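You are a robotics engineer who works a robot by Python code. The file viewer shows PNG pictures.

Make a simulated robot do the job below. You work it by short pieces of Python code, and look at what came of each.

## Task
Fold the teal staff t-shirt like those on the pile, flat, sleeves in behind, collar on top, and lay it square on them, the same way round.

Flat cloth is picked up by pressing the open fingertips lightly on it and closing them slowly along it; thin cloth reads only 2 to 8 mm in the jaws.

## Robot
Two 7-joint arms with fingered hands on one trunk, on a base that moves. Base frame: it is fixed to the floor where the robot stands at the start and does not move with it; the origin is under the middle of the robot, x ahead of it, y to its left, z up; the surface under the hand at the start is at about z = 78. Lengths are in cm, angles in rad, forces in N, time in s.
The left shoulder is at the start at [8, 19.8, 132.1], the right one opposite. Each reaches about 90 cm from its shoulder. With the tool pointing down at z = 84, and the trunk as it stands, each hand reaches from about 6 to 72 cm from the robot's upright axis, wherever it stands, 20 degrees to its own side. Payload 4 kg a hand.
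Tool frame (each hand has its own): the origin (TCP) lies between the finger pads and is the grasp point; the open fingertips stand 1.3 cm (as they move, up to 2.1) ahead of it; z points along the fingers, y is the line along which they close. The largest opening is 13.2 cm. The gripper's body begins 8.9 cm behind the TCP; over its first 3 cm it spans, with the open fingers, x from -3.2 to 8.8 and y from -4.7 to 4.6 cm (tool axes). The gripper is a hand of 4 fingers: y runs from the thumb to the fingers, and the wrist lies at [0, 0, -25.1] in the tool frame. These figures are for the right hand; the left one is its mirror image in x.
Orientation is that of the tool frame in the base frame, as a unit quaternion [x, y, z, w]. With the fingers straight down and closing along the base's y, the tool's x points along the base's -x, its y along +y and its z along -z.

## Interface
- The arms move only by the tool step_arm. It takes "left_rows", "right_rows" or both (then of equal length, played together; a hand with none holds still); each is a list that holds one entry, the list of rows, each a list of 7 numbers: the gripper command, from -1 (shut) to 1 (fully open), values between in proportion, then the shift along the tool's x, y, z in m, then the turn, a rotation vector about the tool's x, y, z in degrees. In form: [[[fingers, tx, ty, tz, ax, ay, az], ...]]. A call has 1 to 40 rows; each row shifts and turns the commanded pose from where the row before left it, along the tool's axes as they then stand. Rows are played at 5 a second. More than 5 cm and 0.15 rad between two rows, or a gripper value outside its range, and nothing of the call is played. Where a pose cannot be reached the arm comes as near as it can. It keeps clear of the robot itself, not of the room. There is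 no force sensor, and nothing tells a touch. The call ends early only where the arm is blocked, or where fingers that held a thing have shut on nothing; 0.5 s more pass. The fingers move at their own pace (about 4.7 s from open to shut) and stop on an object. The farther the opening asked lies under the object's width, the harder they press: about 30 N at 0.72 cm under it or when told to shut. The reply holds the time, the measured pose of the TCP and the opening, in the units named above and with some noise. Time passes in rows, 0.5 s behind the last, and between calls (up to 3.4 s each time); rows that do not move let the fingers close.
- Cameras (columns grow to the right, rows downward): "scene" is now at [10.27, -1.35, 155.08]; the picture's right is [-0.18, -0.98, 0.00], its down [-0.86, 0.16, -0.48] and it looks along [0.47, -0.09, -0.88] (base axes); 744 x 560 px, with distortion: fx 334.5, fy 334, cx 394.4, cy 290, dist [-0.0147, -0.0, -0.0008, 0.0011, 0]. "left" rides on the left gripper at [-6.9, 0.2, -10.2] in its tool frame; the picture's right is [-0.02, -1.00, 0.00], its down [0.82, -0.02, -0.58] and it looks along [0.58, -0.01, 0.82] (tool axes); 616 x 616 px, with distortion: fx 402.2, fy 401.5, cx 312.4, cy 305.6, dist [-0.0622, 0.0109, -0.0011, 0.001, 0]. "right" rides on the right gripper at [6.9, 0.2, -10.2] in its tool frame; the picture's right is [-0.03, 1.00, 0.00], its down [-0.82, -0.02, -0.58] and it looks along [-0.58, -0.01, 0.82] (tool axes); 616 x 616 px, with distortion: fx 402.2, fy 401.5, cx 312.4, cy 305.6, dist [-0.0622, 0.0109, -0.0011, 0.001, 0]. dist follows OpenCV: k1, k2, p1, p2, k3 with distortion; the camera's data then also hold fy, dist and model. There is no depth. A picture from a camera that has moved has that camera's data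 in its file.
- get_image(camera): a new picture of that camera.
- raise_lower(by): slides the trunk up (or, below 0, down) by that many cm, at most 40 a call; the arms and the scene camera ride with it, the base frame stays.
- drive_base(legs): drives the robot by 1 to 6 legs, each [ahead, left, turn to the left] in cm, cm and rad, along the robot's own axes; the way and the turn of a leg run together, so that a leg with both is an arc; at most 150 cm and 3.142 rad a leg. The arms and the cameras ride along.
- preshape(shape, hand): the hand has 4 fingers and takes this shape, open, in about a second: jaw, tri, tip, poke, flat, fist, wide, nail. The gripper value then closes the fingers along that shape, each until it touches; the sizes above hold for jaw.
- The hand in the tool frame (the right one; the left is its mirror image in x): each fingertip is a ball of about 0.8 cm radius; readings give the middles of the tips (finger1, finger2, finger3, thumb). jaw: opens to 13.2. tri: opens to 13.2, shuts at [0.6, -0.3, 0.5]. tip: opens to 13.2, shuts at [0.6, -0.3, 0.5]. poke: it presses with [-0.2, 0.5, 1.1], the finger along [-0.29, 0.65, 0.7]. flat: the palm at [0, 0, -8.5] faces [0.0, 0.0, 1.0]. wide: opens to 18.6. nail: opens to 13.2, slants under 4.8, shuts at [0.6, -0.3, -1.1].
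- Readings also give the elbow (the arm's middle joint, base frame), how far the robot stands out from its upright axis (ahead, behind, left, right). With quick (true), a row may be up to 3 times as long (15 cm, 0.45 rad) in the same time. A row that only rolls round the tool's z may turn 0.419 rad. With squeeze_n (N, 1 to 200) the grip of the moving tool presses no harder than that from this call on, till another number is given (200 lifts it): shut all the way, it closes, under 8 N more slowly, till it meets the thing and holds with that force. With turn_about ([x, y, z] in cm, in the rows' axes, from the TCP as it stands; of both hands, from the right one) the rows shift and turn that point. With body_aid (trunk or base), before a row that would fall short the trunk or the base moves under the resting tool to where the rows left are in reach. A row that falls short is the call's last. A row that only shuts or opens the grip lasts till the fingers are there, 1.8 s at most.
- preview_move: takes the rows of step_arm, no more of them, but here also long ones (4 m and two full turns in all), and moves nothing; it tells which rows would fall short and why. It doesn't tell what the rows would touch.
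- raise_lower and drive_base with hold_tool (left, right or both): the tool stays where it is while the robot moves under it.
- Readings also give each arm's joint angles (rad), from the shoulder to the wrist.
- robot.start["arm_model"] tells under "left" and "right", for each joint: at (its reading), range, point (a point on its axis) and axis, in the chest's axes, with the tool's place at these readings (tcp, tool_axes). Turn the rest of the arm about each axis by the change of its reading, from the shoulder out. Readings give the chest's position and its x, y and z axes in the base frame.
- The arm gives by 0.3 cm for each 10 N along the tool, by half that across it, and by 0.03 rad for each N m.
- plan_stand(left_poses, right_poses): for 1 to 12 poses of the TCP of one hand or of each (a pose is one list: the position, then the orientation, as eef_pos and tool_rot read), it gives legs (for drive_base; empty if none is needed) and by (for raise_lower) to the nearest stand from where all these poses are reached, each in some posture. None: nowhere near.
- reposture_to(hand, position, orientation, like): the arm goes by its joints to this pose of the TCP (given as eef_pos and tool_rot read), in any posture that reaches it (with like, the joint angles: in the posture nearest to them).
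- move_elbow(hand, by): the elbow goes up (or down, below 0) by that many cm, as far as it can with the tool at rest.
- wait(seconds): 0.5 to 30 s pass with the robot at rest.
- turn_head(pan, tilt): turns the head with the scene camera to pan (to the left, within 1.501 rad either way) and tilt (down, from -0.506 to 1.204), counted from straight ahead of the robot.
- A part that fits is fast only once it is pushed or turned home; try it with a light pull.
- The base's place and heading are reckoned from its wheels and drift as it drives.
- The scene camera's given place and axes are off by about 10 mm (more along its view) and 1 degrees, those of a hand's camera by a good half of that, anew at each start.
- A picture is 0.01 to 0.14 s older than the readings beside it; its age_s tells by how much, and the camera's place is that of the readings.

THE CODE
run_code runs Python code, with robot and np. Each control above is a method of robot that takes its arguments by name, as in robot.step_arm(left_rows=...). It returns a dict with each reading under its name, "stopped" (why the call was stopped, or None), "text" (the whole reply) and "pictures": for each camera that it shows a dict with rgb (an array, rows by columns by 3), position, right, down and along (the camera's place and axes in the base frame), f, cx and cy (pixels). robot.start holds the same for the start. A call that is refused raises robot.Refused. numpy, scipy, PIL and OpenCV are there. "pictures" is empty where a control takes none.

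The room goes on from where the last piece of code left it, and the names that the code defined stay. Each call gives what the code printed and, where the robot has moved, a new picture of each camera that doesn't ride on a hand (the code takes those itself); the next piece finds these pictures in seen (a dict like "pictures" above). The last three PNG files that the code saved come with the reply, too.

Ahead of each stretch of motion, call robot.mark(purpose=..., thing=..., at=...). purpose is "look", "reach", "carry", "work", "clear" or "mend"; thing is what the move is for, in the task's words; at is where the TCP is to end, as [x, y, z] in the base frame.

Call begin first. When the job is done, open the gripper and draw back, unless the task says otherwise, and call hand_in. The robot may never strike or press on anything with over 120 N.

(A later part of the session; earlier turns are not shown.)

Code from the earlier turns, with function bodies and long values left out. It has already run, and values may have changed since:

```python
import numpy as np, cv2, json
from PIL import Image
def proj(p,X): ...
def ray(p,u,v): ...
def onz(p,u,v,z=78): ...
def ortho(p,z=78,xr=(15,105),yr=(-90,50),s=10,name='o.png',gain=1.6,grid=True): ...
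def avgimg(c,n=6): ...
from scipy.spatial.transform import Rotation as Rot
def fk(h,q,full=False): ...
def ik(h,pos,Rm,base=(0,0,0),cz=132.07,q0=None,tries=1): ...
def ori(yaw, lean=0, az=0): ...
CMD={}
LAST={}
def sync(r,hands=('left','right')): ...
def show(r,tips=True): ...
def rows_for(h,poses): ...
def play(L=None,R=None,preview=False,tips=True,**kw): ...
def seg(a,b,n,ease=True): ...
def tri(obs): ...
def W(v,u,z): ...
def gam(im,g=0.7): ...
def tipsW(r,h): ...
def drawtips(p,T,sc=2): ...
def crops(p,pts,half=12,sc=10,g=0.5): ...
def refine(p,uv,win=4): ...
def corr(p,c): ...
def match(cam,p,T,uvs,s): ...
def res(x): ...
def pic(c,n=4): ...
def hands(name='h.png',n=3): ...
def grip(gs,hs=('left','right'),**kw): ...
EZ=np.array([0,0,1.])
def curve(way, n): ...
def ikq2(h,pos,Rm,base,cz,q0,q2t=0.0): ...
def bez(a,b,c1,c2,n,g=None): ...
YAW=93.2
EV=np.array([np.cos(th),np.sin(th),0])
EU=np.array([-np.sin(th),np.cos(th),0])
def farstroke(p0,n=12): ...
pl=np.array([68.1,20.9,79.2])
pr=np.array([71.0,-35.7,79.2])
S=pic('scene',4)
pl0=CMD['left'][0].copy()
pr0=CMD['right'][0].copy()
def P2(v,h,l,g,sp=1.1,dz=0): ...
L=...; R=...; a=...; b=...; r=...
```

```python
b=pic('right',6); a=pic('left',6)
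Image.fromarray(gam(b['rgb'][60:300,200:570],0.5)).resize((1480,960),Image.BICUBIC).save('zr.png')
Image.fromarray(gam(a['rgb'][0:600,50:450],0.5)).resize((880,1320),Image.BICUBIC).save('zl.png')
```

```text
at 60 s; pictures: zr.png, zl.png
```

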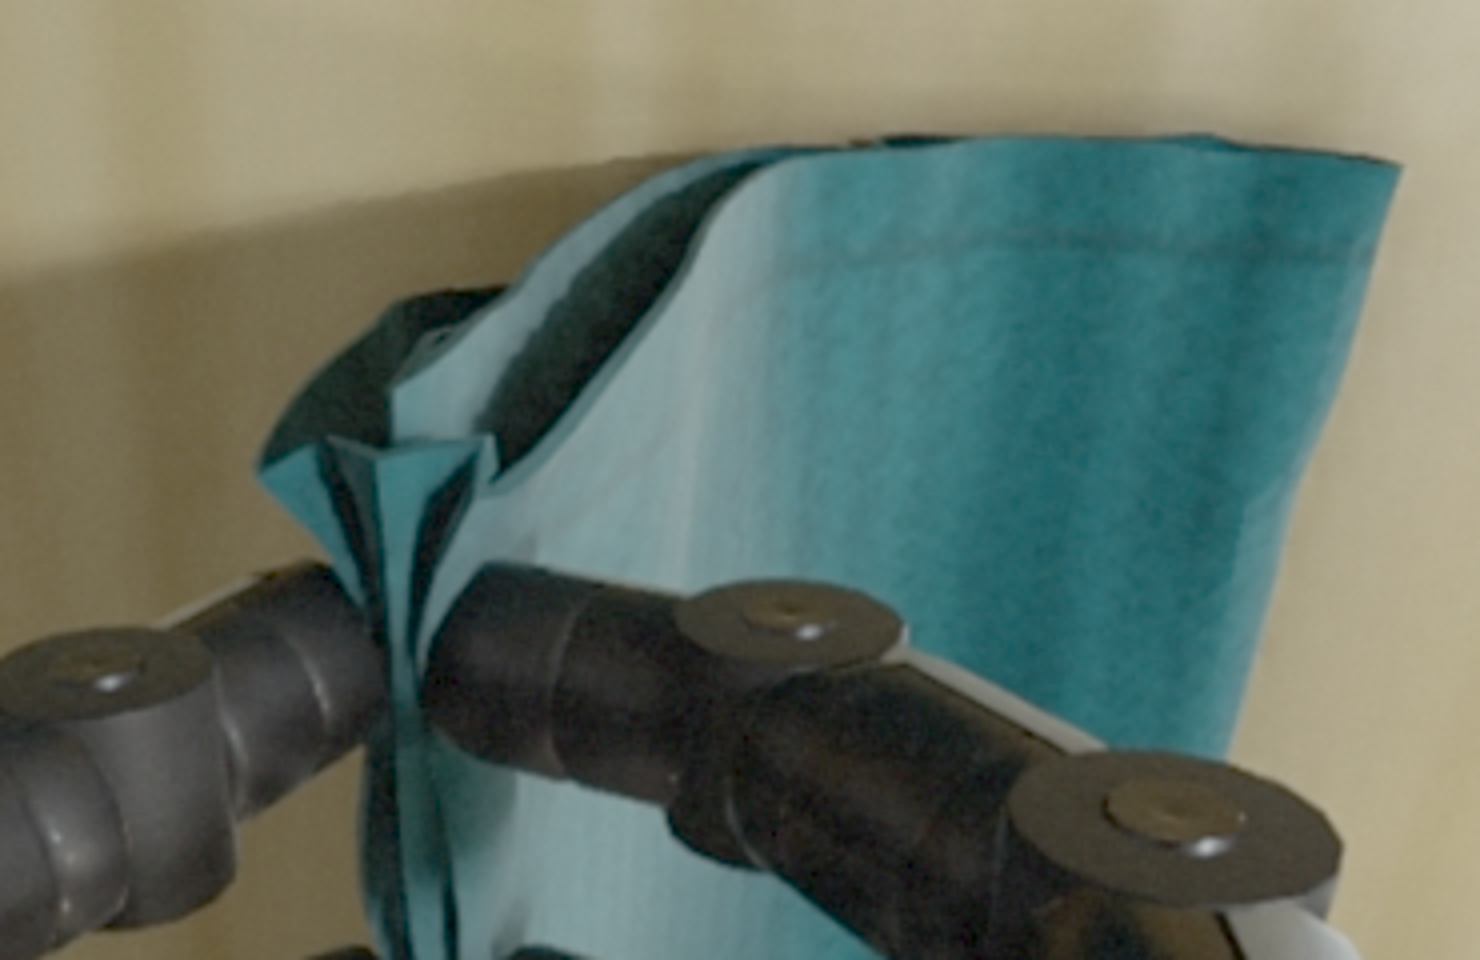

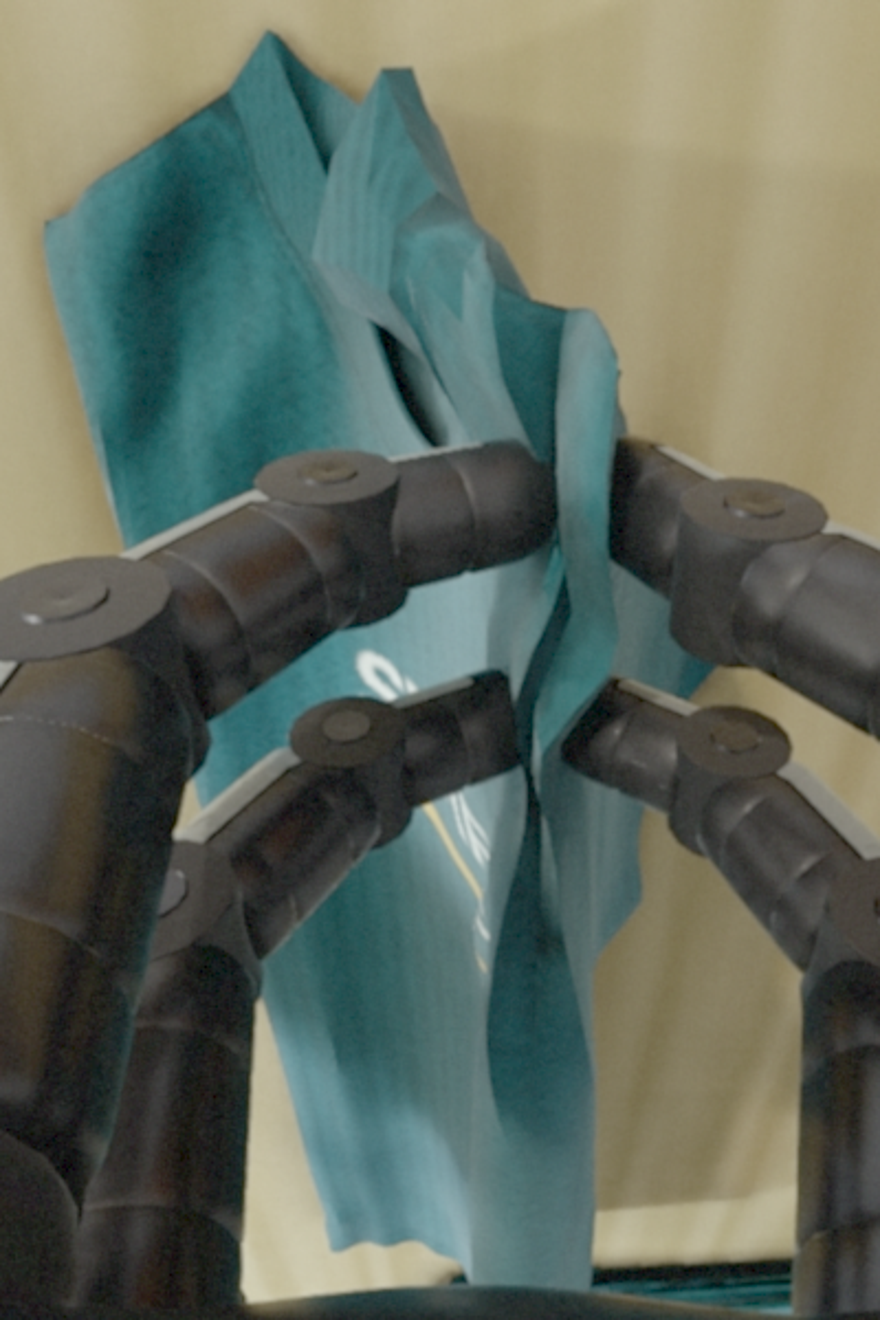

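```python
r=play(L,R,tips=False)
if r['stopped']: sync(r)
a,b=hands(n=3)
S=pic('scene',4); Image.fromarray(gam(S['rgb'][180:480,130:620],0.65)).resize((1470,900),Image.LANCZOS).save('s.png')
```

```text
t 62.5 stopped stopped in row 7 (left hand): the arm was blocked (arm near the robot's body); the commanded pose is now the measured one base [10.69, -5.8, 0.057] chest [10.93, -5.92, 139.24]
left [50.01, 20.98, 99.63] err [ 4.44  0.24 -2.57] [-0.27  4.35 -0.19] gap 1.35 q [0.176, -0.625, 1.047, 1.691, 2.196, 2.498, -1.145]
right [53.08, -37.83, 99.59] err [ 4.48  0.22 -2.61] [-0.45  4.85 -0.22] gap 1.38 q [0.473, -0.634, 1.236, 1.436, 2.32, 2.391, -1.344]
at 64 s; pictures: scene, h.png, s.png
```

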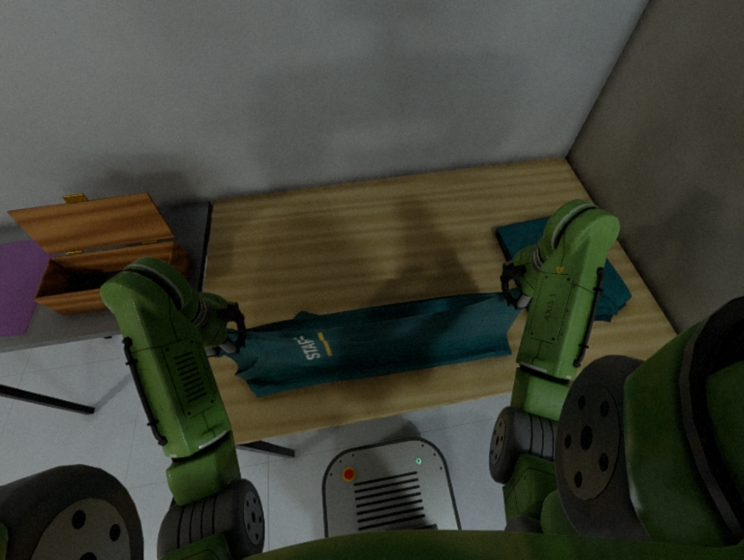

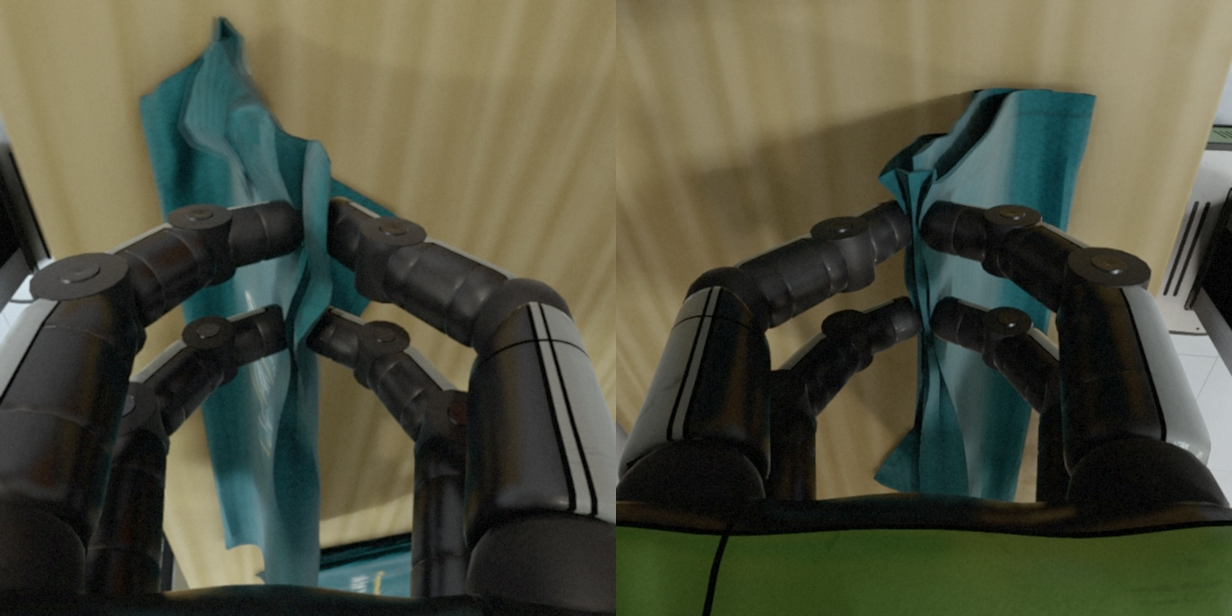

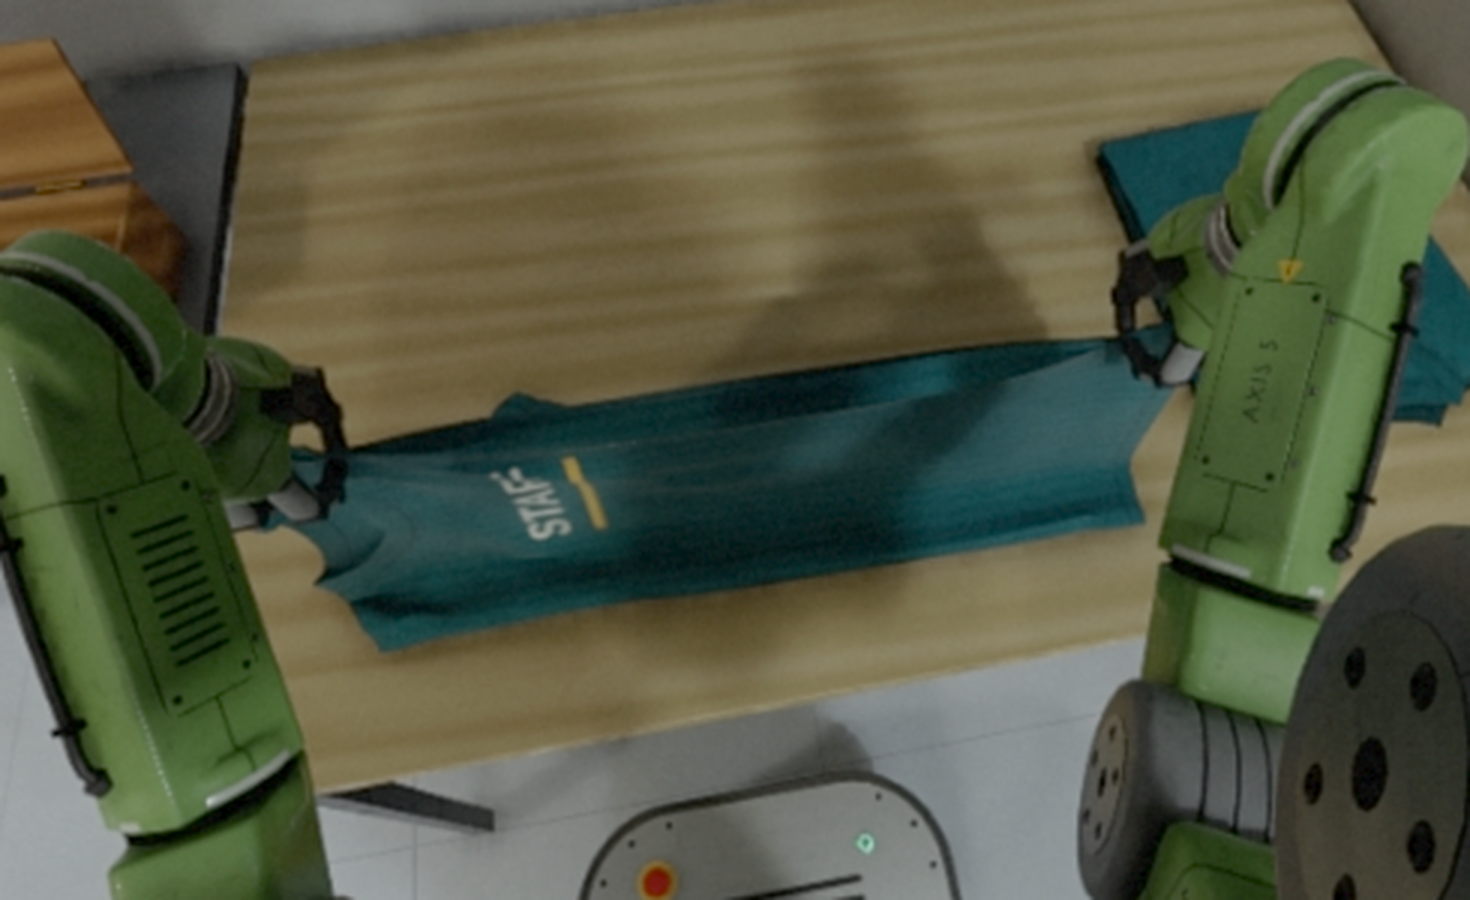

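```python
print(onz(S,303.3,311,78.3))
robot.mark(purpose='work',thing='teal staff t-shirt: fold far side and sleeve behind',at=[45.2,20.8,102.6])
r=robot.drive_base(legs=[[-5,0,0]]); sync(r); show(r,False)
a,b=P2(-22.7,23.3,10,-1); L=seg(CMD['left'],a,4); R=seg(CMD['right'],b,4); print(a[0],b[0])
r=play(L,R,tips=False)
if r['stopped']: sync(r)
a,b=hands(n=3)
S=pic('scene',4); Image.fromarray(gam(S['rgb'][180:480,130:620],0.65)).resize((1470,900),Image.LANCZOS).save('s.png')
```

```text
[64.07 11.73 78.3 ]
t 65.8 stopped None base [5.5, -6.07, 0.056] chest [5.08, -6.2, 139.24]
left [44.37, 20.68, 99.87] err [0. 0. 0.] [0. 0. 0.] gap 1.35 q [0.176, -0.627, 1.047, 1.691, 2.194, 2.498, -1.145]
right [47.41, -38.12, 99.82] err [0. 0. 0.] [0. 0. 0.] gap 1.38 q [0.473, -0.635, 1.236, 1.438, 2.32, 2.391, -1.344]
[ 45.37  20.73 102.5 ] [ 48.4  -38.07 102.5 ]
t 67.2 stopped None base [5.54, -6.07, 0.056] chest [5.64, -6.19, 139.23]
left [45.76, 20.7, 102.38] err [ 0.39 -0.03 -0.12] [ 0.14  0.03 -0.18] gap 1.35 q [0.166, -0.63, 1.192, 1.592, 2.094, 2.616, -1.23]
right [48.81, -38.0, 102.32] err [ 0.41  0.07 -0.18] [-0.11  0.42 -0.2 ] gap 1.38 q [0.456, -0.616, 1.342, 1.356, 2.234, 2.499, -1.405]
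at 68 s; pictures: scene, h.png, s.png
```

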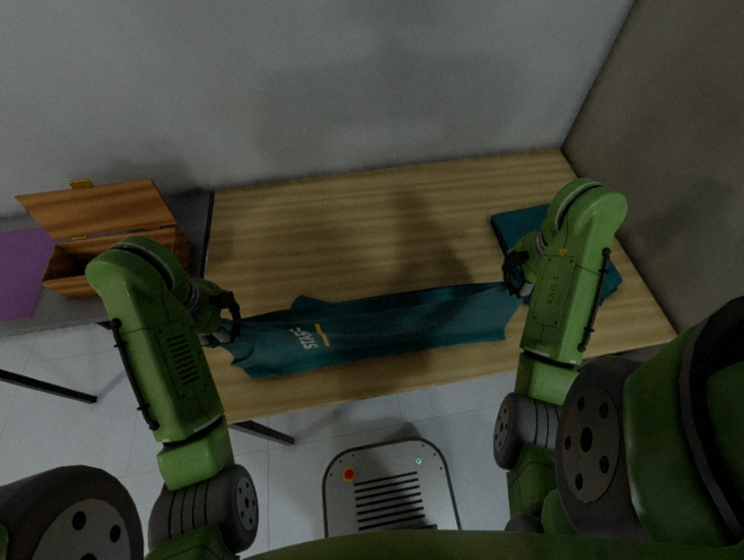

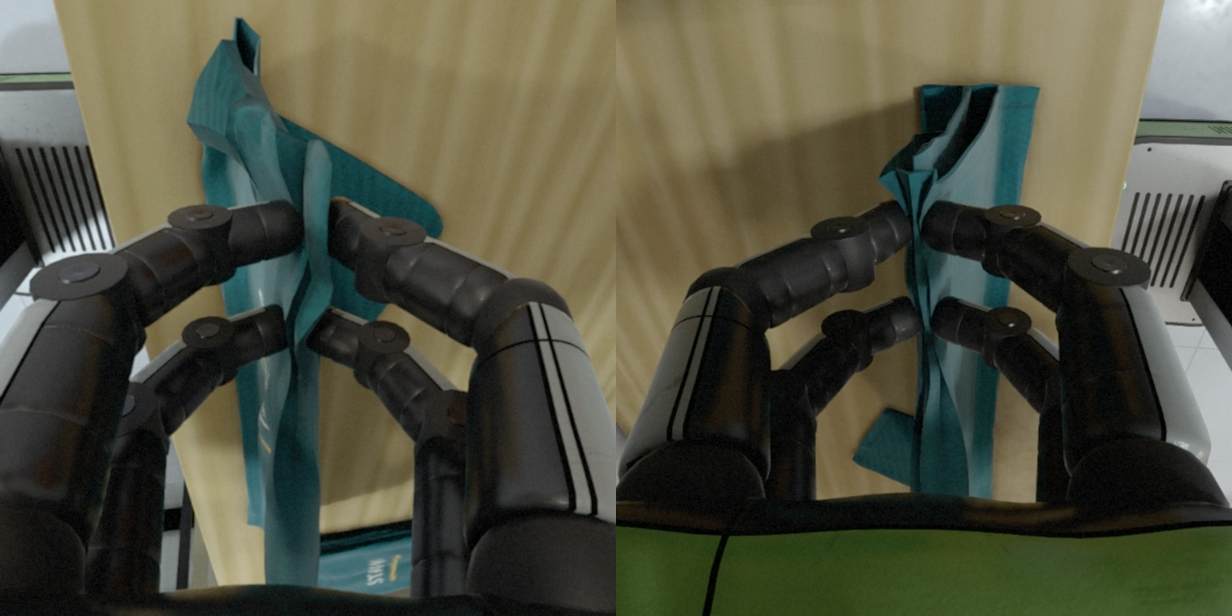

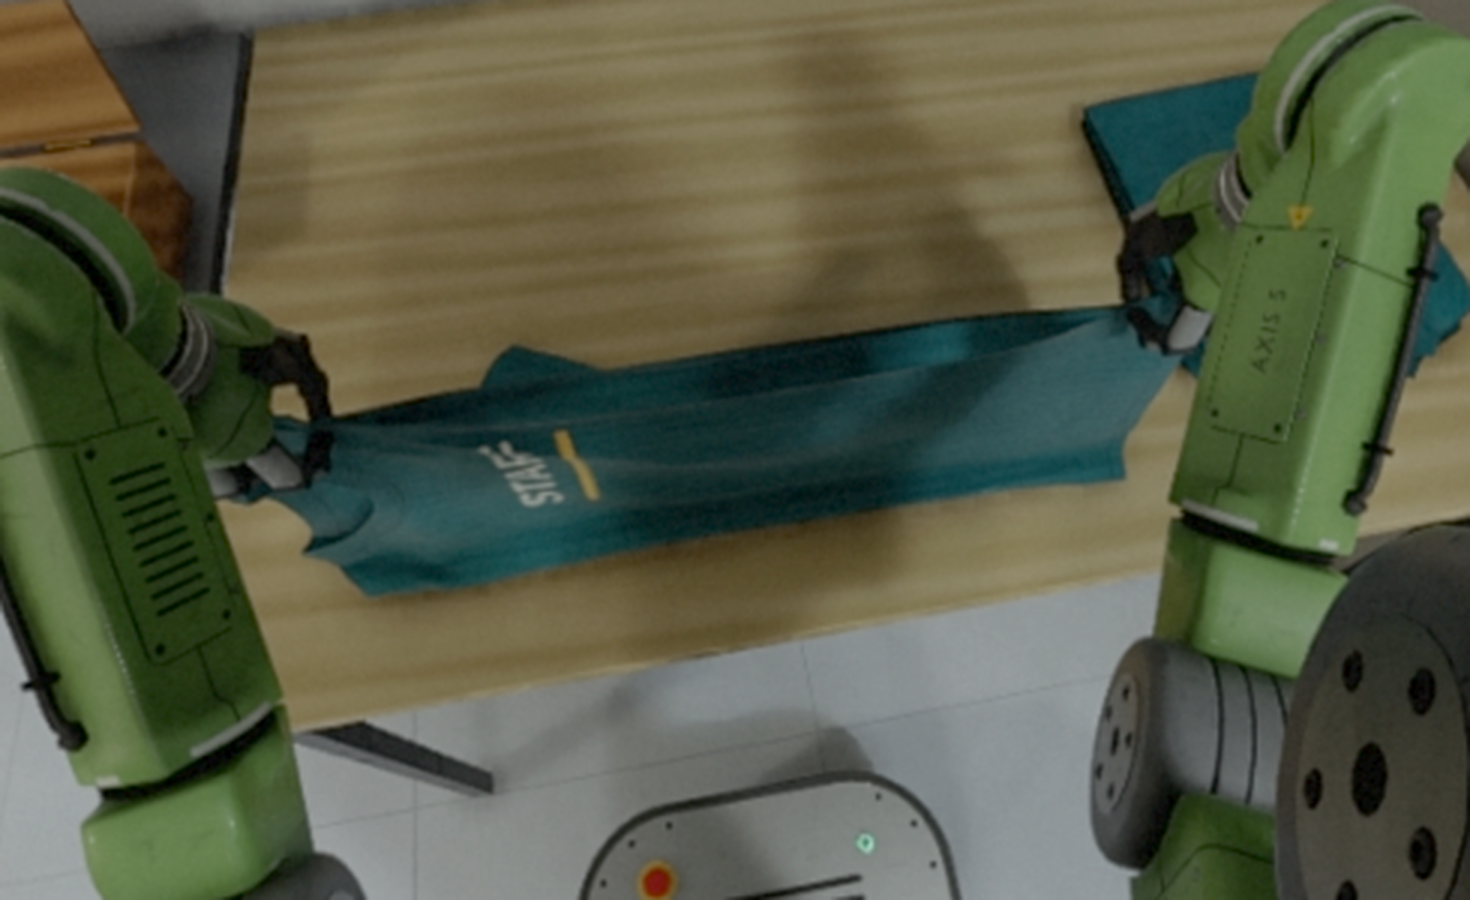

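```python
print(onz(S,504.3,339.3,78.5),onz(S,253.3,378.3,78.5))
sync(r)
c=curve([(-22.4,23.2,10),(-19.5,21,10),(-10.3,11.5,9),(-4,3.8,8),(-1.8,1.3,8)],22)
LR=[P2(v,h,l,-1) for v,h,l in c]; L=[x[0] for x in LR]; R=[x[1] for x in LR]
a,b=P2(0.8,1.9,13,-0.3)
print(ik('right',R[-1][0],R[-1][1],(5.54,-6.1,.056),139.2,r['right_joint angles']),ik('right',b[0],b[1],(5.54,-6.1,.056),139.2,r['right_joint angles']))
pv=play(L+seg(L[-1],a,4),R+seg(R[-1],b,4),preview=True)
if 'every row is in reach' in pv['text']:
    robot.mark(purpose='work',thing='teal staff t-shirt: fold far side and sleeve behind',at=list(L[-1][0]))
    r=play(L,R,tips=False)
    if r['stopped']: sync(r)
    hands(n=2); S=pic('scene',4); ortho(S,z=78.5,xr=(25,110),yr=(-55,45),s=12,name='o1.png',gain=2.0)
```

```text
[ 44.28 -41.72  78.5 ] [41.57 23.65 78.5 ]
(np.float64(0.00017429012975211716), array([ 0.28,  0.58,  0.23,  0.53,  2.78,  1.42, -0.7 ])) (np.float64(0.00018563416333477136), array([ 0.28,  0.61,  0.2 ,  0.52,  2.84,  1.31, -0.67]))
every row is in reach
left fingertips at the last pose, as now bent (base frame): [[68.1, 23.8, 80.8], [68.1, 20.2, 80.7], [69.7, 20.3, 81.0], [69.8, 24.1, 81.0]]
right fingertips at the last pose, as now bent (base frame): [[71.5, -38.5, 80.9], [71.1, -34.9, 80.8], [72.7, -34.8, 81.1], [73.1, -38.4, 81.1]]
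t 73.1 stopped None base [5.54, -6.07, 0.056] chest [5.88, -6.18, 139.24]
left [66.19, 21.91, 80.43] err [-0.05  0.01 -0.07] [-0.24  0.2   0.2 ] gap 1.35 q [0.101, 0.475, 0.202, 0.749, 2.71, 1.532, -0.548]
right [69.3, -36.85, 80.62] err [0.04 0.05 0.12] [ 0.33 -0.19  0.23] gap 1.38 q [0.281, 0.543, 0.25, 0.564, 2.775, 1.445, -0.717]
at 73 s; pictures: scene, h.png, o1.png
```

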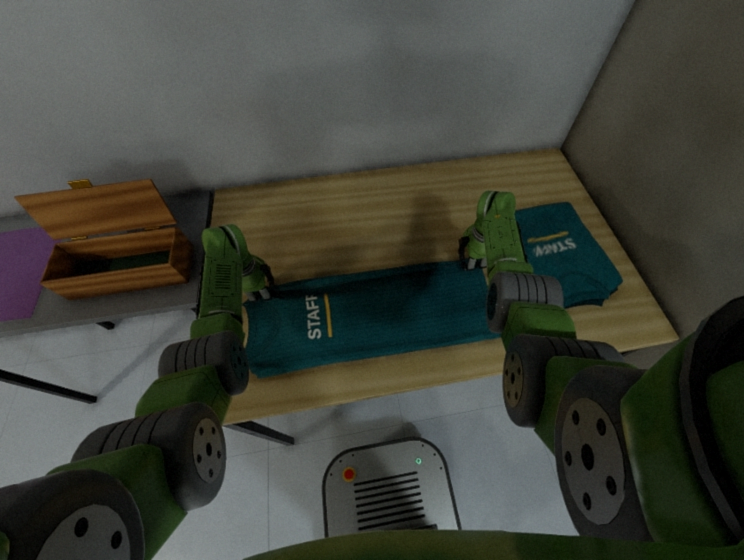

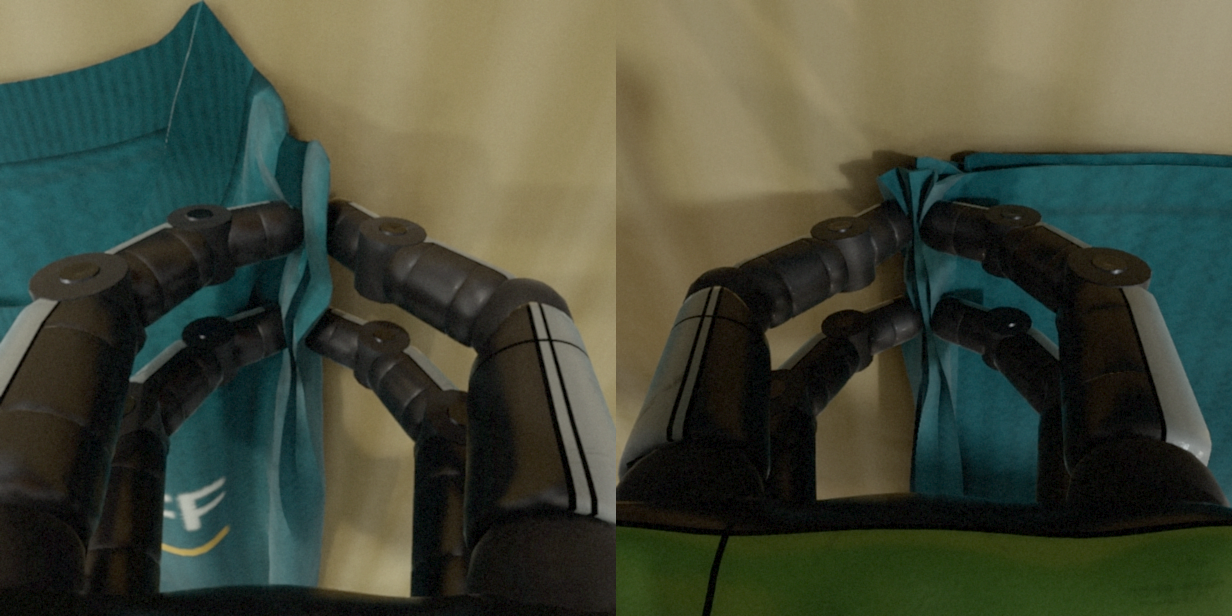

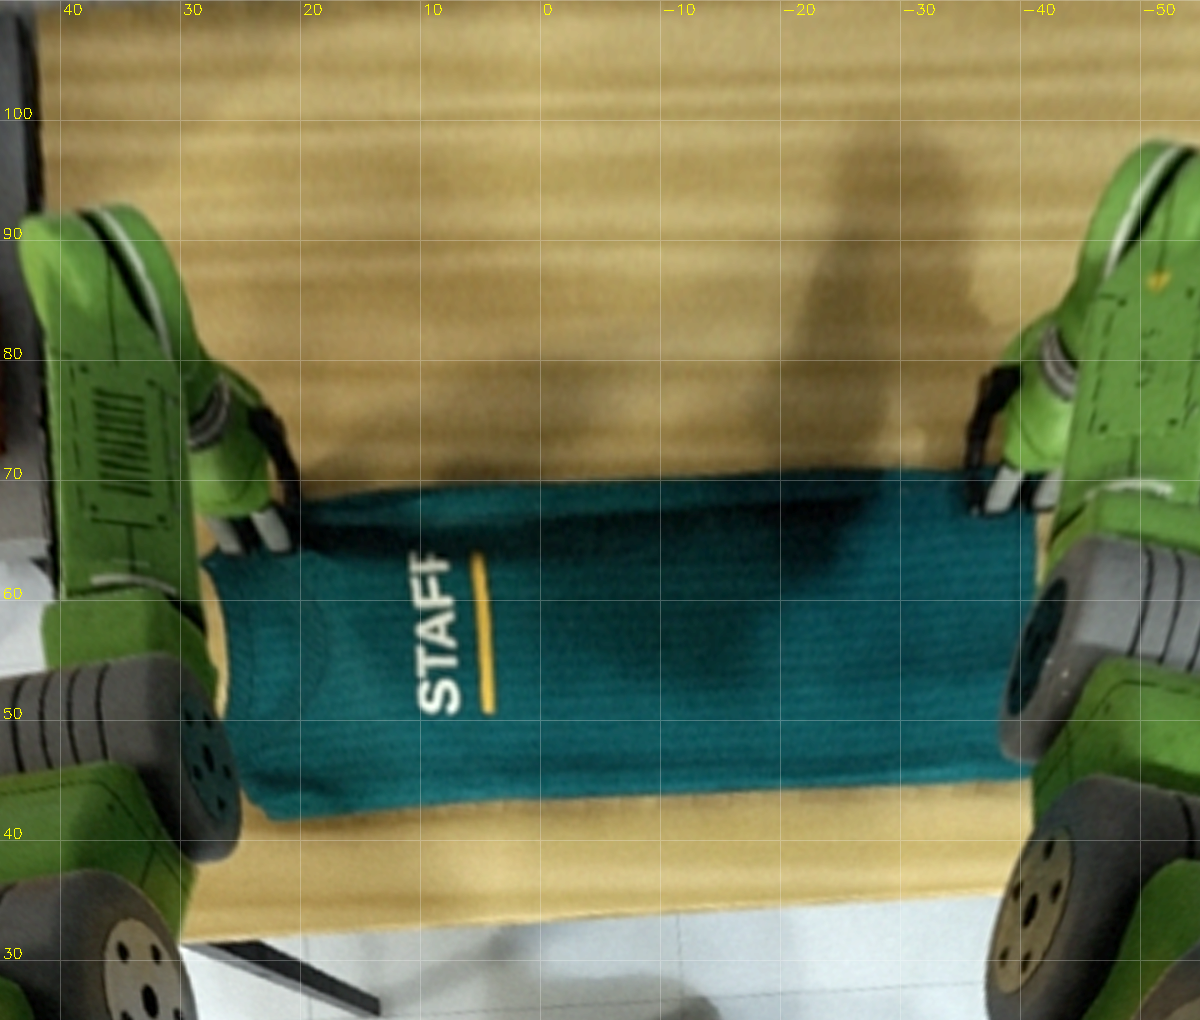

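```python
a,b=P2(0.9,2.0,11,-0.3); L=seg(CMD['left'],a,7,ease=False); R=seg(CMD['right'],b,7,ease=False)
for i,g in enumerate([-0.62,-0.56,-0.5,-0.45,-0.4,-0.35,-0.3]): L[i][2]=R[i][2]=g
L=[[CMD['left'][0],CMD['left'][1],-0.68]]+L; R=[[CMD['right'][0],CMD['right'][1],-0.68]]+R
robot.mark(purpose='clear',thing='teal staff t-shirt',at=list(a[0]))
r=play(L,R,tips=False)
if r['stopped']: sync(r)
hands(n=2); S=pic('scene',4); ortho(S,z=78.5,xr=(25,110),yr=(-55,45),s=12,name='o1.png',gain=2.0);
```

```text
t 76.6 stopped None base [5.54, -6.07, 0.056] chest [5.96, -6.18, 139.24]
left [68.91, 22.13, 81.16] err [-0.03  0.08 -0.04] [-0.33  0.12  0.19] gap 4.41 q [0.101, 0.552, 0.157, 0.698, 2.754, 1.44, -0.515]
right [72.06, -36.63, 81.28] err [0.1  0.12 0.08] [ 0.16 -0.2   0.31] gap 4.41 q [0.271, 0.644, 0.173, 0.513, 2.824, 1.346, -0.679]
at 77 s; pictures: scene, h.png, o1.png
```

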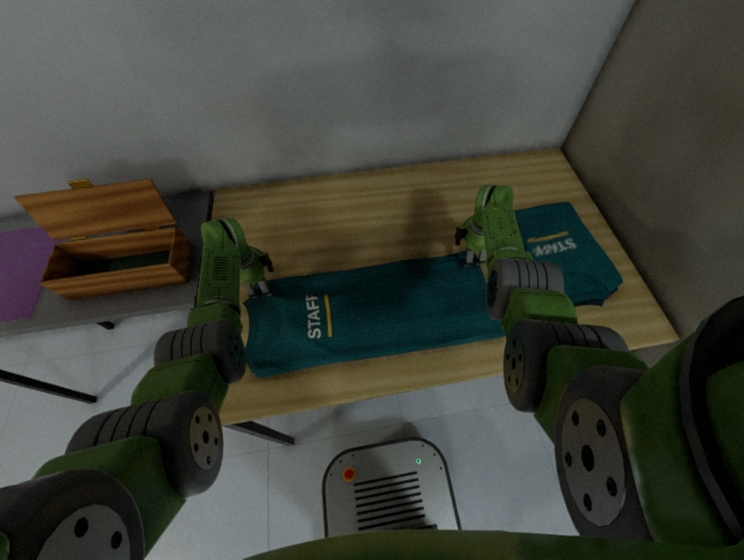

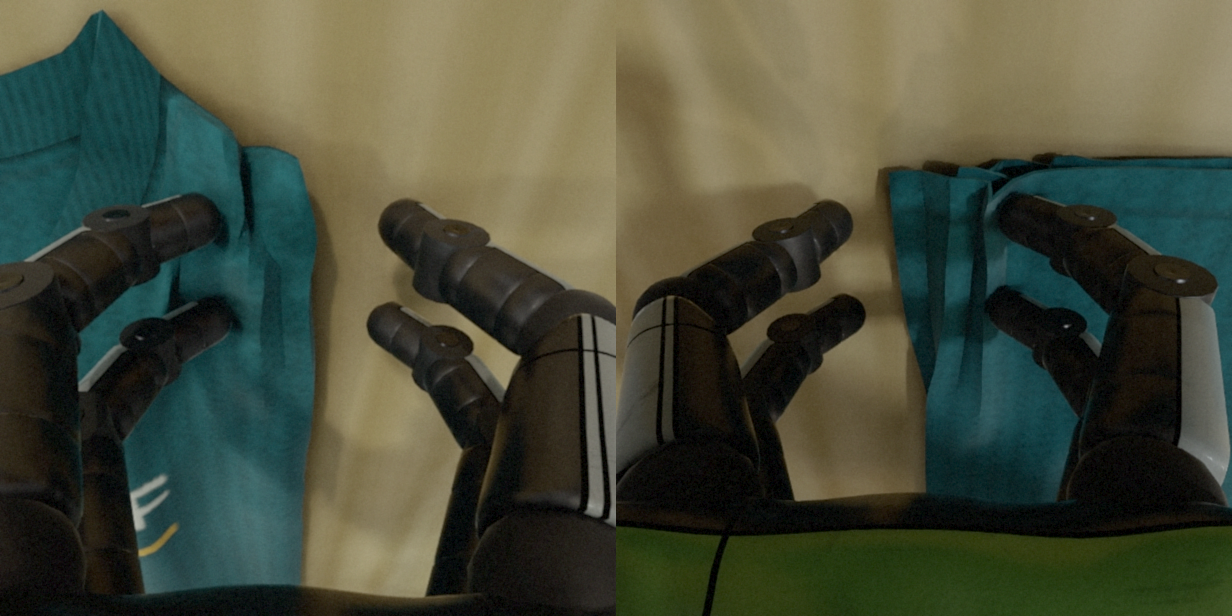

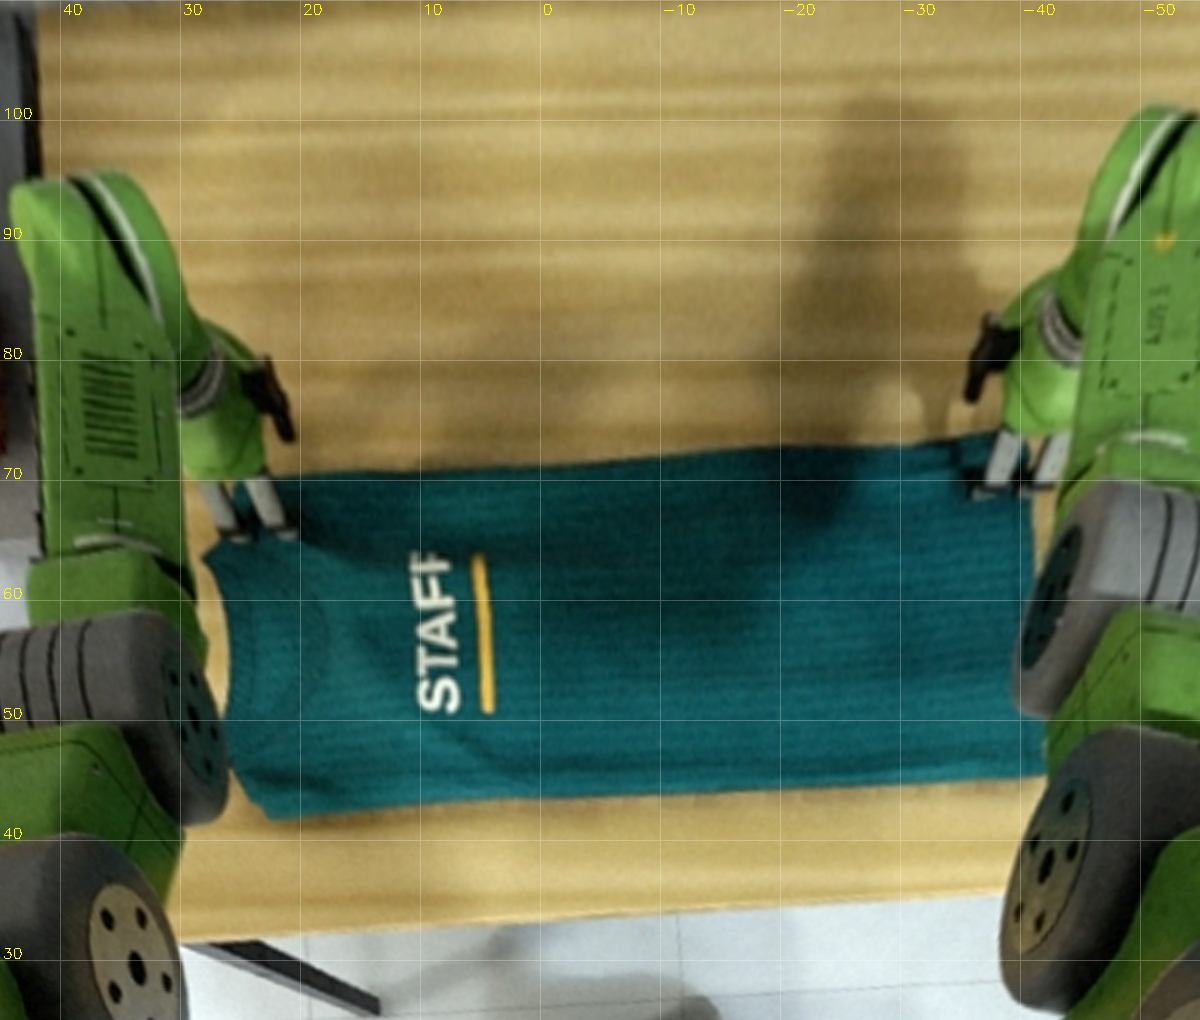

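```python
def armpts(h,q,base,cz):
    p,R,pts=fk(h,q,True); Rb=Rot.from_euler('z',base[2]).as_matrix()
    P=np.array([pts[1],pts[2],pts[3],pts[5],p-R[:,2]*9,p])@Rb.T+[base[0],base[1],cz]
    return np.vstack([np.linspace(P[i],P[i+1],8) for i in range(5)])
from scipy.spatial.distance import cdist
def both(pl,Rl,pr,Rr,base,cz,q0=None):
    q0=q0 or (np.array([-.1,-.2,.8,1.1,2.3,2.3,-2.]),np.array([-.3,-.5,1.1,1.2,2.2,2.4,0.]))
    el,a=ik('left',pl,Rl,base,cz,q0[0]); er,b=ik('right',pr,Rr,base,cz,q0[1])
    return el,er,cdist(armpts('left',a,base,cz),armpts('right',b,base,cz)).min(),a,b
M=np.array([58.1,-7.9,0])
for base in [(5.5,-6,0.056),(12,6,0.056),(10,2,-0.3),(12,6,-0.5),(10,8,-0.5),(14,12,-0.6),(16,16,-0.75)]:
    print('base',base); q0=None
    for z,cz in [(79.8,139),(95,139),(108,139)]:
        for le in ((0,) if z<90 else (0,12)):
            az=np.degrees(base[2])
            el,er,d,a,b=both(M+EV*11+EZ*z,ori(3,le,az),M-EV*11+EZ*z,ori(3,le,az),base,cz,q0)
            if le==0: q0=(a,b)
            print('  z',z,'lean',le,'e %.1f %.1f d %.1f'%(el,er,d),a,b)
```

```text
base (5.5, -6, 0.056)
  z 79.8 lean 0 e 3.4 0.0 d 12.4 [-0.42  1.03 -0.21  0.33  2.81  1.21 -1.49] [-0.42 -0.24  0.67  1.13  2.54  1.89  1.39]
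  z 95 lean 0 e 0.0 0.0 d 10.4 [-0.42  0.97  0.28  0.19  2.61  1.73 -1.69] [-0.42 -0.47  1.21  1.14  2.22  2.41  1.08]
  z 95 lean 12 e 0.0 0.0 d 9.9 [-0.46  0.53  0.61  0.5   2.51  1.76 -1.66] [-0.49 -0.59  1.12  1.4   2.29  2.16  1.28]
  z 108 lean 0 e 0.0 0.9 d 9.5 [-0.42  0.93  0.7   0.03  2.45  2.06 -1.85] [-0.42 -0.55  1.66  0.99  1.85  2.86  0.7 ]
  z 108 lean 12 e 0.0 0.0 d 9.6 [-0.46  0.55  1.04  0.23  2.39  1.99 -1.79] [-0.49 -0.63  1.5   1.34  1.87  2.72  0.84]
base (12, 6, 0.056)
  z 79.8 lean 0 e 3.2 0.0 d 15.2 [-0.64  1.03 -0.21  0.33  2.81  1.22 -1.27] [-0.12 -0.62  0.76  1.41  2.54  1.88  1.1 ]
  z 95 lean 0 e 0.0 0.0 d 13.7 [-0.64  0.92  0.31  0.24  2.59  1.77 -1.48] [-0.12 -0.9   1.28  1.5   2.23  2.4   0.79]
  z 95 lean 12 e 0.0 0.0 d 14.2 [-0.7   0.55  0.59  0.49  2.45  1.78 -1.43] [-0.15 -0.98  1.08  1.79  2.4   2.08  1.02]
  z 108 lean 0 e 0.0 1.6 d 14.6 [-0.64  0.9   0.73  0.06  2.43  2.09 -1.64] [-0.12 -1.1   1.66  1.57  1.84  2.86  0.4 ]
  z 108 lean 12 e 0.0 0.0 d 13.8 [-0.7   0.57  1.01  0.22  2.33  2.02 -1.57] [-0.15 -1.04  1.44  1.85  1.9   2.77  0.5 ]
base (10, 2, -0.3)
  z 79.8 lean 0 e 0.0 0.0 d 13.5 [-0.21  0.59  0.17  0.57  2.67  1.59 -1.48] [-0.59 -0.24  0.68  1.11  2.54  1.89  1.21]
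  z 95 lean 0 e 0.0 0.0 d 12.0 [-0.21  0.33  0.74  0.68  2.38  2.18 -1.77] [-0.59 -0.46  1.23  1.11  2.23  2.4   0.9 ]
  z 95 lean 12 e 0.0 0.0 d 12.2 [-0.24  0.1   0.8   0.95  2.42  2.02 -1.66] [-0.68 -0.58  1.15  1.35  2.25  2.18  1.1 ]
  z 108 lean 0 e 0.0 0.8 d 12.3 [-0.21  0.35  1.15  0.44  2.14  2.52 -2.  ] [-0.59 -0.53  1.66  0.96  1.85  2.86  0.51]
  z 108 lean 12 e 0.0 0.0 d 12.0 [-0.24  0.1   1.21  0.76  2.21  2.36 -1.88] [-0.68 -0.61  1.53  1.28  1.83  2.72  0.66]
base (12, 6, -0.5)
  z 79.8 lean 0 e 0.0 0.0 d 13.8 [-0.08  0.33  0.36  0.75  2.61  1.73 -1.47] [-0.67 -0.19  0.67  1.06  2.54  1.88  1.09]
  z 95 lean 0 e 0.0 0.0 d 13.1 [-0.08  0.13  0.88  0.8   2.32  2.28 -1.76] [-0.67 -0.4   1.21  1.07  2.24  2.39  0.79]
  z 95 lean 12 e 0.0 0.0 d 13.2 [-0.09 -0.07  0.89  1.08  2.42  2.08 -1.63] [-0.77 -0.52  1.14  1.29  2.23  2.19  0.98]
  z 108 lean 0 e 0.0 0.4 d 13.3 [-0.08  0.13  1.34  0.5   2.07  2.61 -2.01] [-0.67 -0.46  1.66  0.87  1.85  2.86  0.4 ]
  z 108 lean 12 e 0.0 0.0 d 13.2 [-0.09 -0.1   1.34  0.86  2.19  2.43 -1.86] [-0.77 -0.55  1.53  1.2   1.82  2.71  0.55]
base (10, 8, -0.5)
  z 79.8 lean 0 e 0.0 0.0 d 14.4 [-0.09  0.52  0.23  0.62  2.65  1.64 -1.42] [-0.62 -0.12  0.65  1.01  2.55  1.86  1.04]
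  z 95 lean 0 e 0.0 0.0 d 13.3 [-0.09  0.27  0.78  0.72  2.36  2.21 -1.71] [-0.62 -0.33  1.18  1.01  2.25  2.37  0.74]
  z 95 lean 12 e 0.0 0.0 d 13.5 [-0.1   0.05  0.82  0.99  2.44  2.03 -1.6 ] [-0.7  -0.46  1.13  1.24  2.25  2.17  0.93]
  z 108 lean 0 e 0.0 0.0 d 13.3 [-0.09  0.29  1.2   0.46  2.12  2.55 -1.94] [-0.62 -0.36  1.66  0.75  1.88  2.82  0.37]
  z 108 lean 12 e 0.0 0.0 d 13.3 [-0.1   0.04  1.24  0.79  2.22  2.38 -1.82] [-0.7  -0.49  1.53  1.12  1.9   2.64  0.55]
base (14, 12, -0.6)
  z 79.8 lean 0 e 0.0 0.0 d 15.6 [-0.09  0.33  0.35  0.76  2.61  1.73 -1.36] [-0.61 -0.21  0.69  1.07  2.54  1.87  0.93]
  z 95 lean 0 e 0.0 0.0 d 15.0 [-0.09  0.12  0.88  0.81  2.31  2.28 -1.65] [-0.61 -0.43  1.23  1.07  2.24  2.38  0.63]
  z 95 lean 12 e 0.0 0.0 d 15.3 [-0.11 -0.08  0.88  1.08  2.41  2.08 -1.52] [-0.7  -0.55  1.15  1.31  2.25  2.17  0.82]
  z 108 lean 0 e 0.0 0.6 d 15.2 [-0.09  0.13  1.34  0.51  2.07  2.61 -1.9 ] [-0.61 -0.49  1.66  0.91  1.85  2.86  0.23]
  z 108 lean 12 e 0.0 0.0 d 15.1 [-0.11 -0.1   1.33  0.87  2.18  2.43 -1.76] [-0.7  -0.58  1.52  1.24  1.83  2.71  0.38]
base (16, 16, -0.75)
  z 79.8 lean 0 e 0.0 0.0 d 16.4 [-0.01  0.23  0.41  0.83  2.59  1.78 -1.31] [-0.63 -0.16  0.68  1.02  2.55  1.86  0.81]
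  z 95 lean 0 e 0.0 0.0 d 16.2 [-0.01  0.03  0.93  0.87  2.29  2.32 -1.61] [-0.63 -0.37  1.21  1.02  2.25  2.37  0.51]
  z 95 lean 12 e 0.0 0.0 d 16.2 [-0.01 -0.16  0.92  1.15  2.42  2.1  -1.47] [-0.72 -0.5   1.15  1.25  2.25  2.16  0.7 ]
  z 108 lean 0 e 0.0 0.1 d 16.2 [-0.01  0.02  1.43  0.54  2.04  2.65 -1.86] [-0.63 -0.41  1.66  0.81  1.85  2.86  0.1 ]
  z 108 lean 12 e 0.0 0.0 d 16.2 [-0.01 -0.2   1.39  0.92  2.18  2.46 -1.71] [-0.72 -0.51  1.51  1.18  1.85  2.69  0.27]
at 77 s; pictures: none, as the robot has not moved
```

```python
def asif(pose,base,cur=None):
    cur=cur or LAST['robot x, y, heading']
    Rz=Rot.from_euler('z',cur[2]-base[2]).as_matrix()
    return [Rz@(np.array(pose[0])-[base[0],base[1],0])+[cur[0],cur[1],0],Rz@pose[1],pose[2]]
def pair(c,ang,z,le=0,az=0,g=-1,half=11):
    e=np.array([np.cos(np.radians(ang)),np.sin(np.radians(ang)),0]); c=np.array([c[0],c[1],z])
    return [c+e*half,ori(ang,le,az),g],[c-e*half,ori(ang,le,az),g]
for B in [(14,12,-0.62),(12,6,-0.5)]:
    az=np.degrees(B[2]); fw=np.array([np.cos(B[2]),np.sin(B[2]),0])
    way=[pair(M,3,87),pair(M,3,79.6),pair(M,3,95,5,az),pair(M,3,107,12,az),pair(np.r_[B[:2],0]+fw*49,90+az,109,12,az)]
    L=[];R=[];pl_,pr_=CMD['left'],CMD['right']
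    for a,b in way:
        a=asif(a,B);b=asif(b,B); L+=seg(pl_,a,8); R+=seg(pr_,b,8); pl_,pr_=a,b
    print(B); play(L,R,preview=True)
```

```text
(14, 12, -0.62)
every row is in reach
left fingertips at the last pose, as now bent (base frame): [[50.9, 9.4, 107.9], [51.1, 5.8, 107.8], [57.1, 6.1, 109.1], [56.9, 9.8, 109.1]]
right fingertips at the last pose, as now bent (base frame): [[52.2, -16.3, 107.8], [52.1, -12.7, 107.9], [58.0, -12.3, 109.2], [58.2, -15.9, 109.1]]
(12, 6, -0.5)
every row is in reach
left fingertips at the last pose, as now bent (base frame): [[50.9, 9.3, 107.9], [51.1, 5.7, 107.8], [57.2, 6.1, 109.1], [56.9, 9.8, 109.1]]
right fingertips at the last pose, as now bent (base frame): [[52.2, -16.3, 107.8], [52.1, -12.7, 107.8], [58.0, -12.3, 109.2], [58.2, -15.9, 109.1]]
at 77 s; pictures: scene
```

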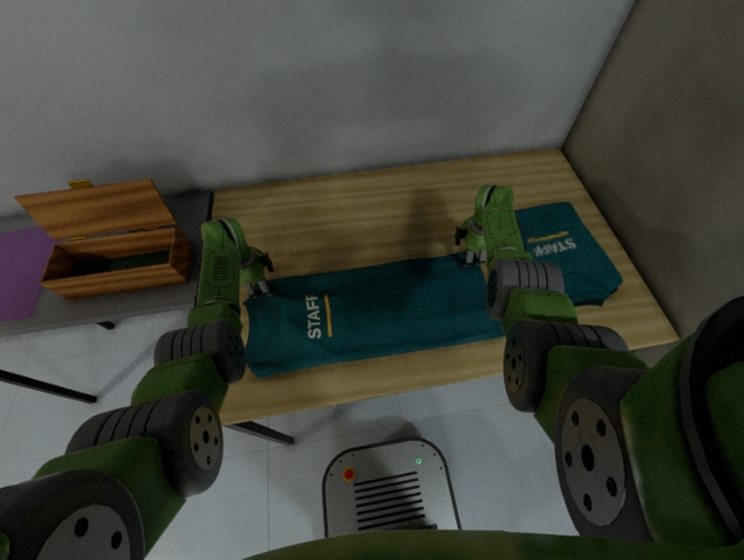

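```python
B=(13.5,11,-0.6); G3=0.29
a,b=pair(M,3,86.5,g=G3); a=asif(a,B); b=asif(b,B)
robot.mark(purpose='reach',thing='teal staff t-shirt, both edges at half length',at=list(M+EV*11+EZ*86.5))
L=bez(CMD['left'],a,CMD['left'][0]+[0,0,8],a[0]+[3,3,3],16); R=bez(CMD['right'],b,CMD['right'][0]+[0,0,8],b[0]+[8,-8,3],16)
pv=play(L,R,preview=True)
def goto(B):
    x,y,h=LAST['robot x, y, heading']; d=Rot.from_euler('z',-h).apply([B[0]-x,B[1]-y,0]); return [float(d[0]),float(d[1]),float(B[2]-h)]
print(goto(B))
if 'every row is in reach' in pv['text']:
    r=play(L,R,tips=False)
    if r['stopped']: sync(r)
    S4=pic('scene',6); ortho(S4,z=78.7,xr=(25,100),yr=(-85,40),s=12,name='o1.png',gain=2.0)
```

```text
every row is in reach
left fingertips at the last pose, as now bent (base frame): [[60.1, 16.9, 86.0], [57.4, 14.5, 85.9], [61.4, 9.8, 85.9], [64.2, 12.3, 85.9]]
right fingertips at the last pose, as now bent (base frame): [[40.6, 0.1, 85.9], [43.4, 2.4, 85.9], [47.4, -2.2, 86.0], [44.7, -4.5, 85.9]]
[8.902942432249308, 16.59771418141832, -0.656]
t 80.8 stopped None base [5.54, -6.07, 0.056] chest [5.77, -6.09, 139.24]
left [60.7, 13.4, 86.51] err [-0.06  0.09  0.01] [-0.37  0.35  0.27] gap 8.5 q [-0.063, 0.201, 0.559, 0.888, 2.473, 2.025, -1.522]
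right [43.99, -1.0, 86.51] err [-0.07 -0.    0.01] [ 0.19 -0.18  0.27] gap 8.49 q [-0.641, -0.194, 0.644, 1.319, 2.363, 2.203, 0.775]
at 81 s; pictures: scene, o1.png
```

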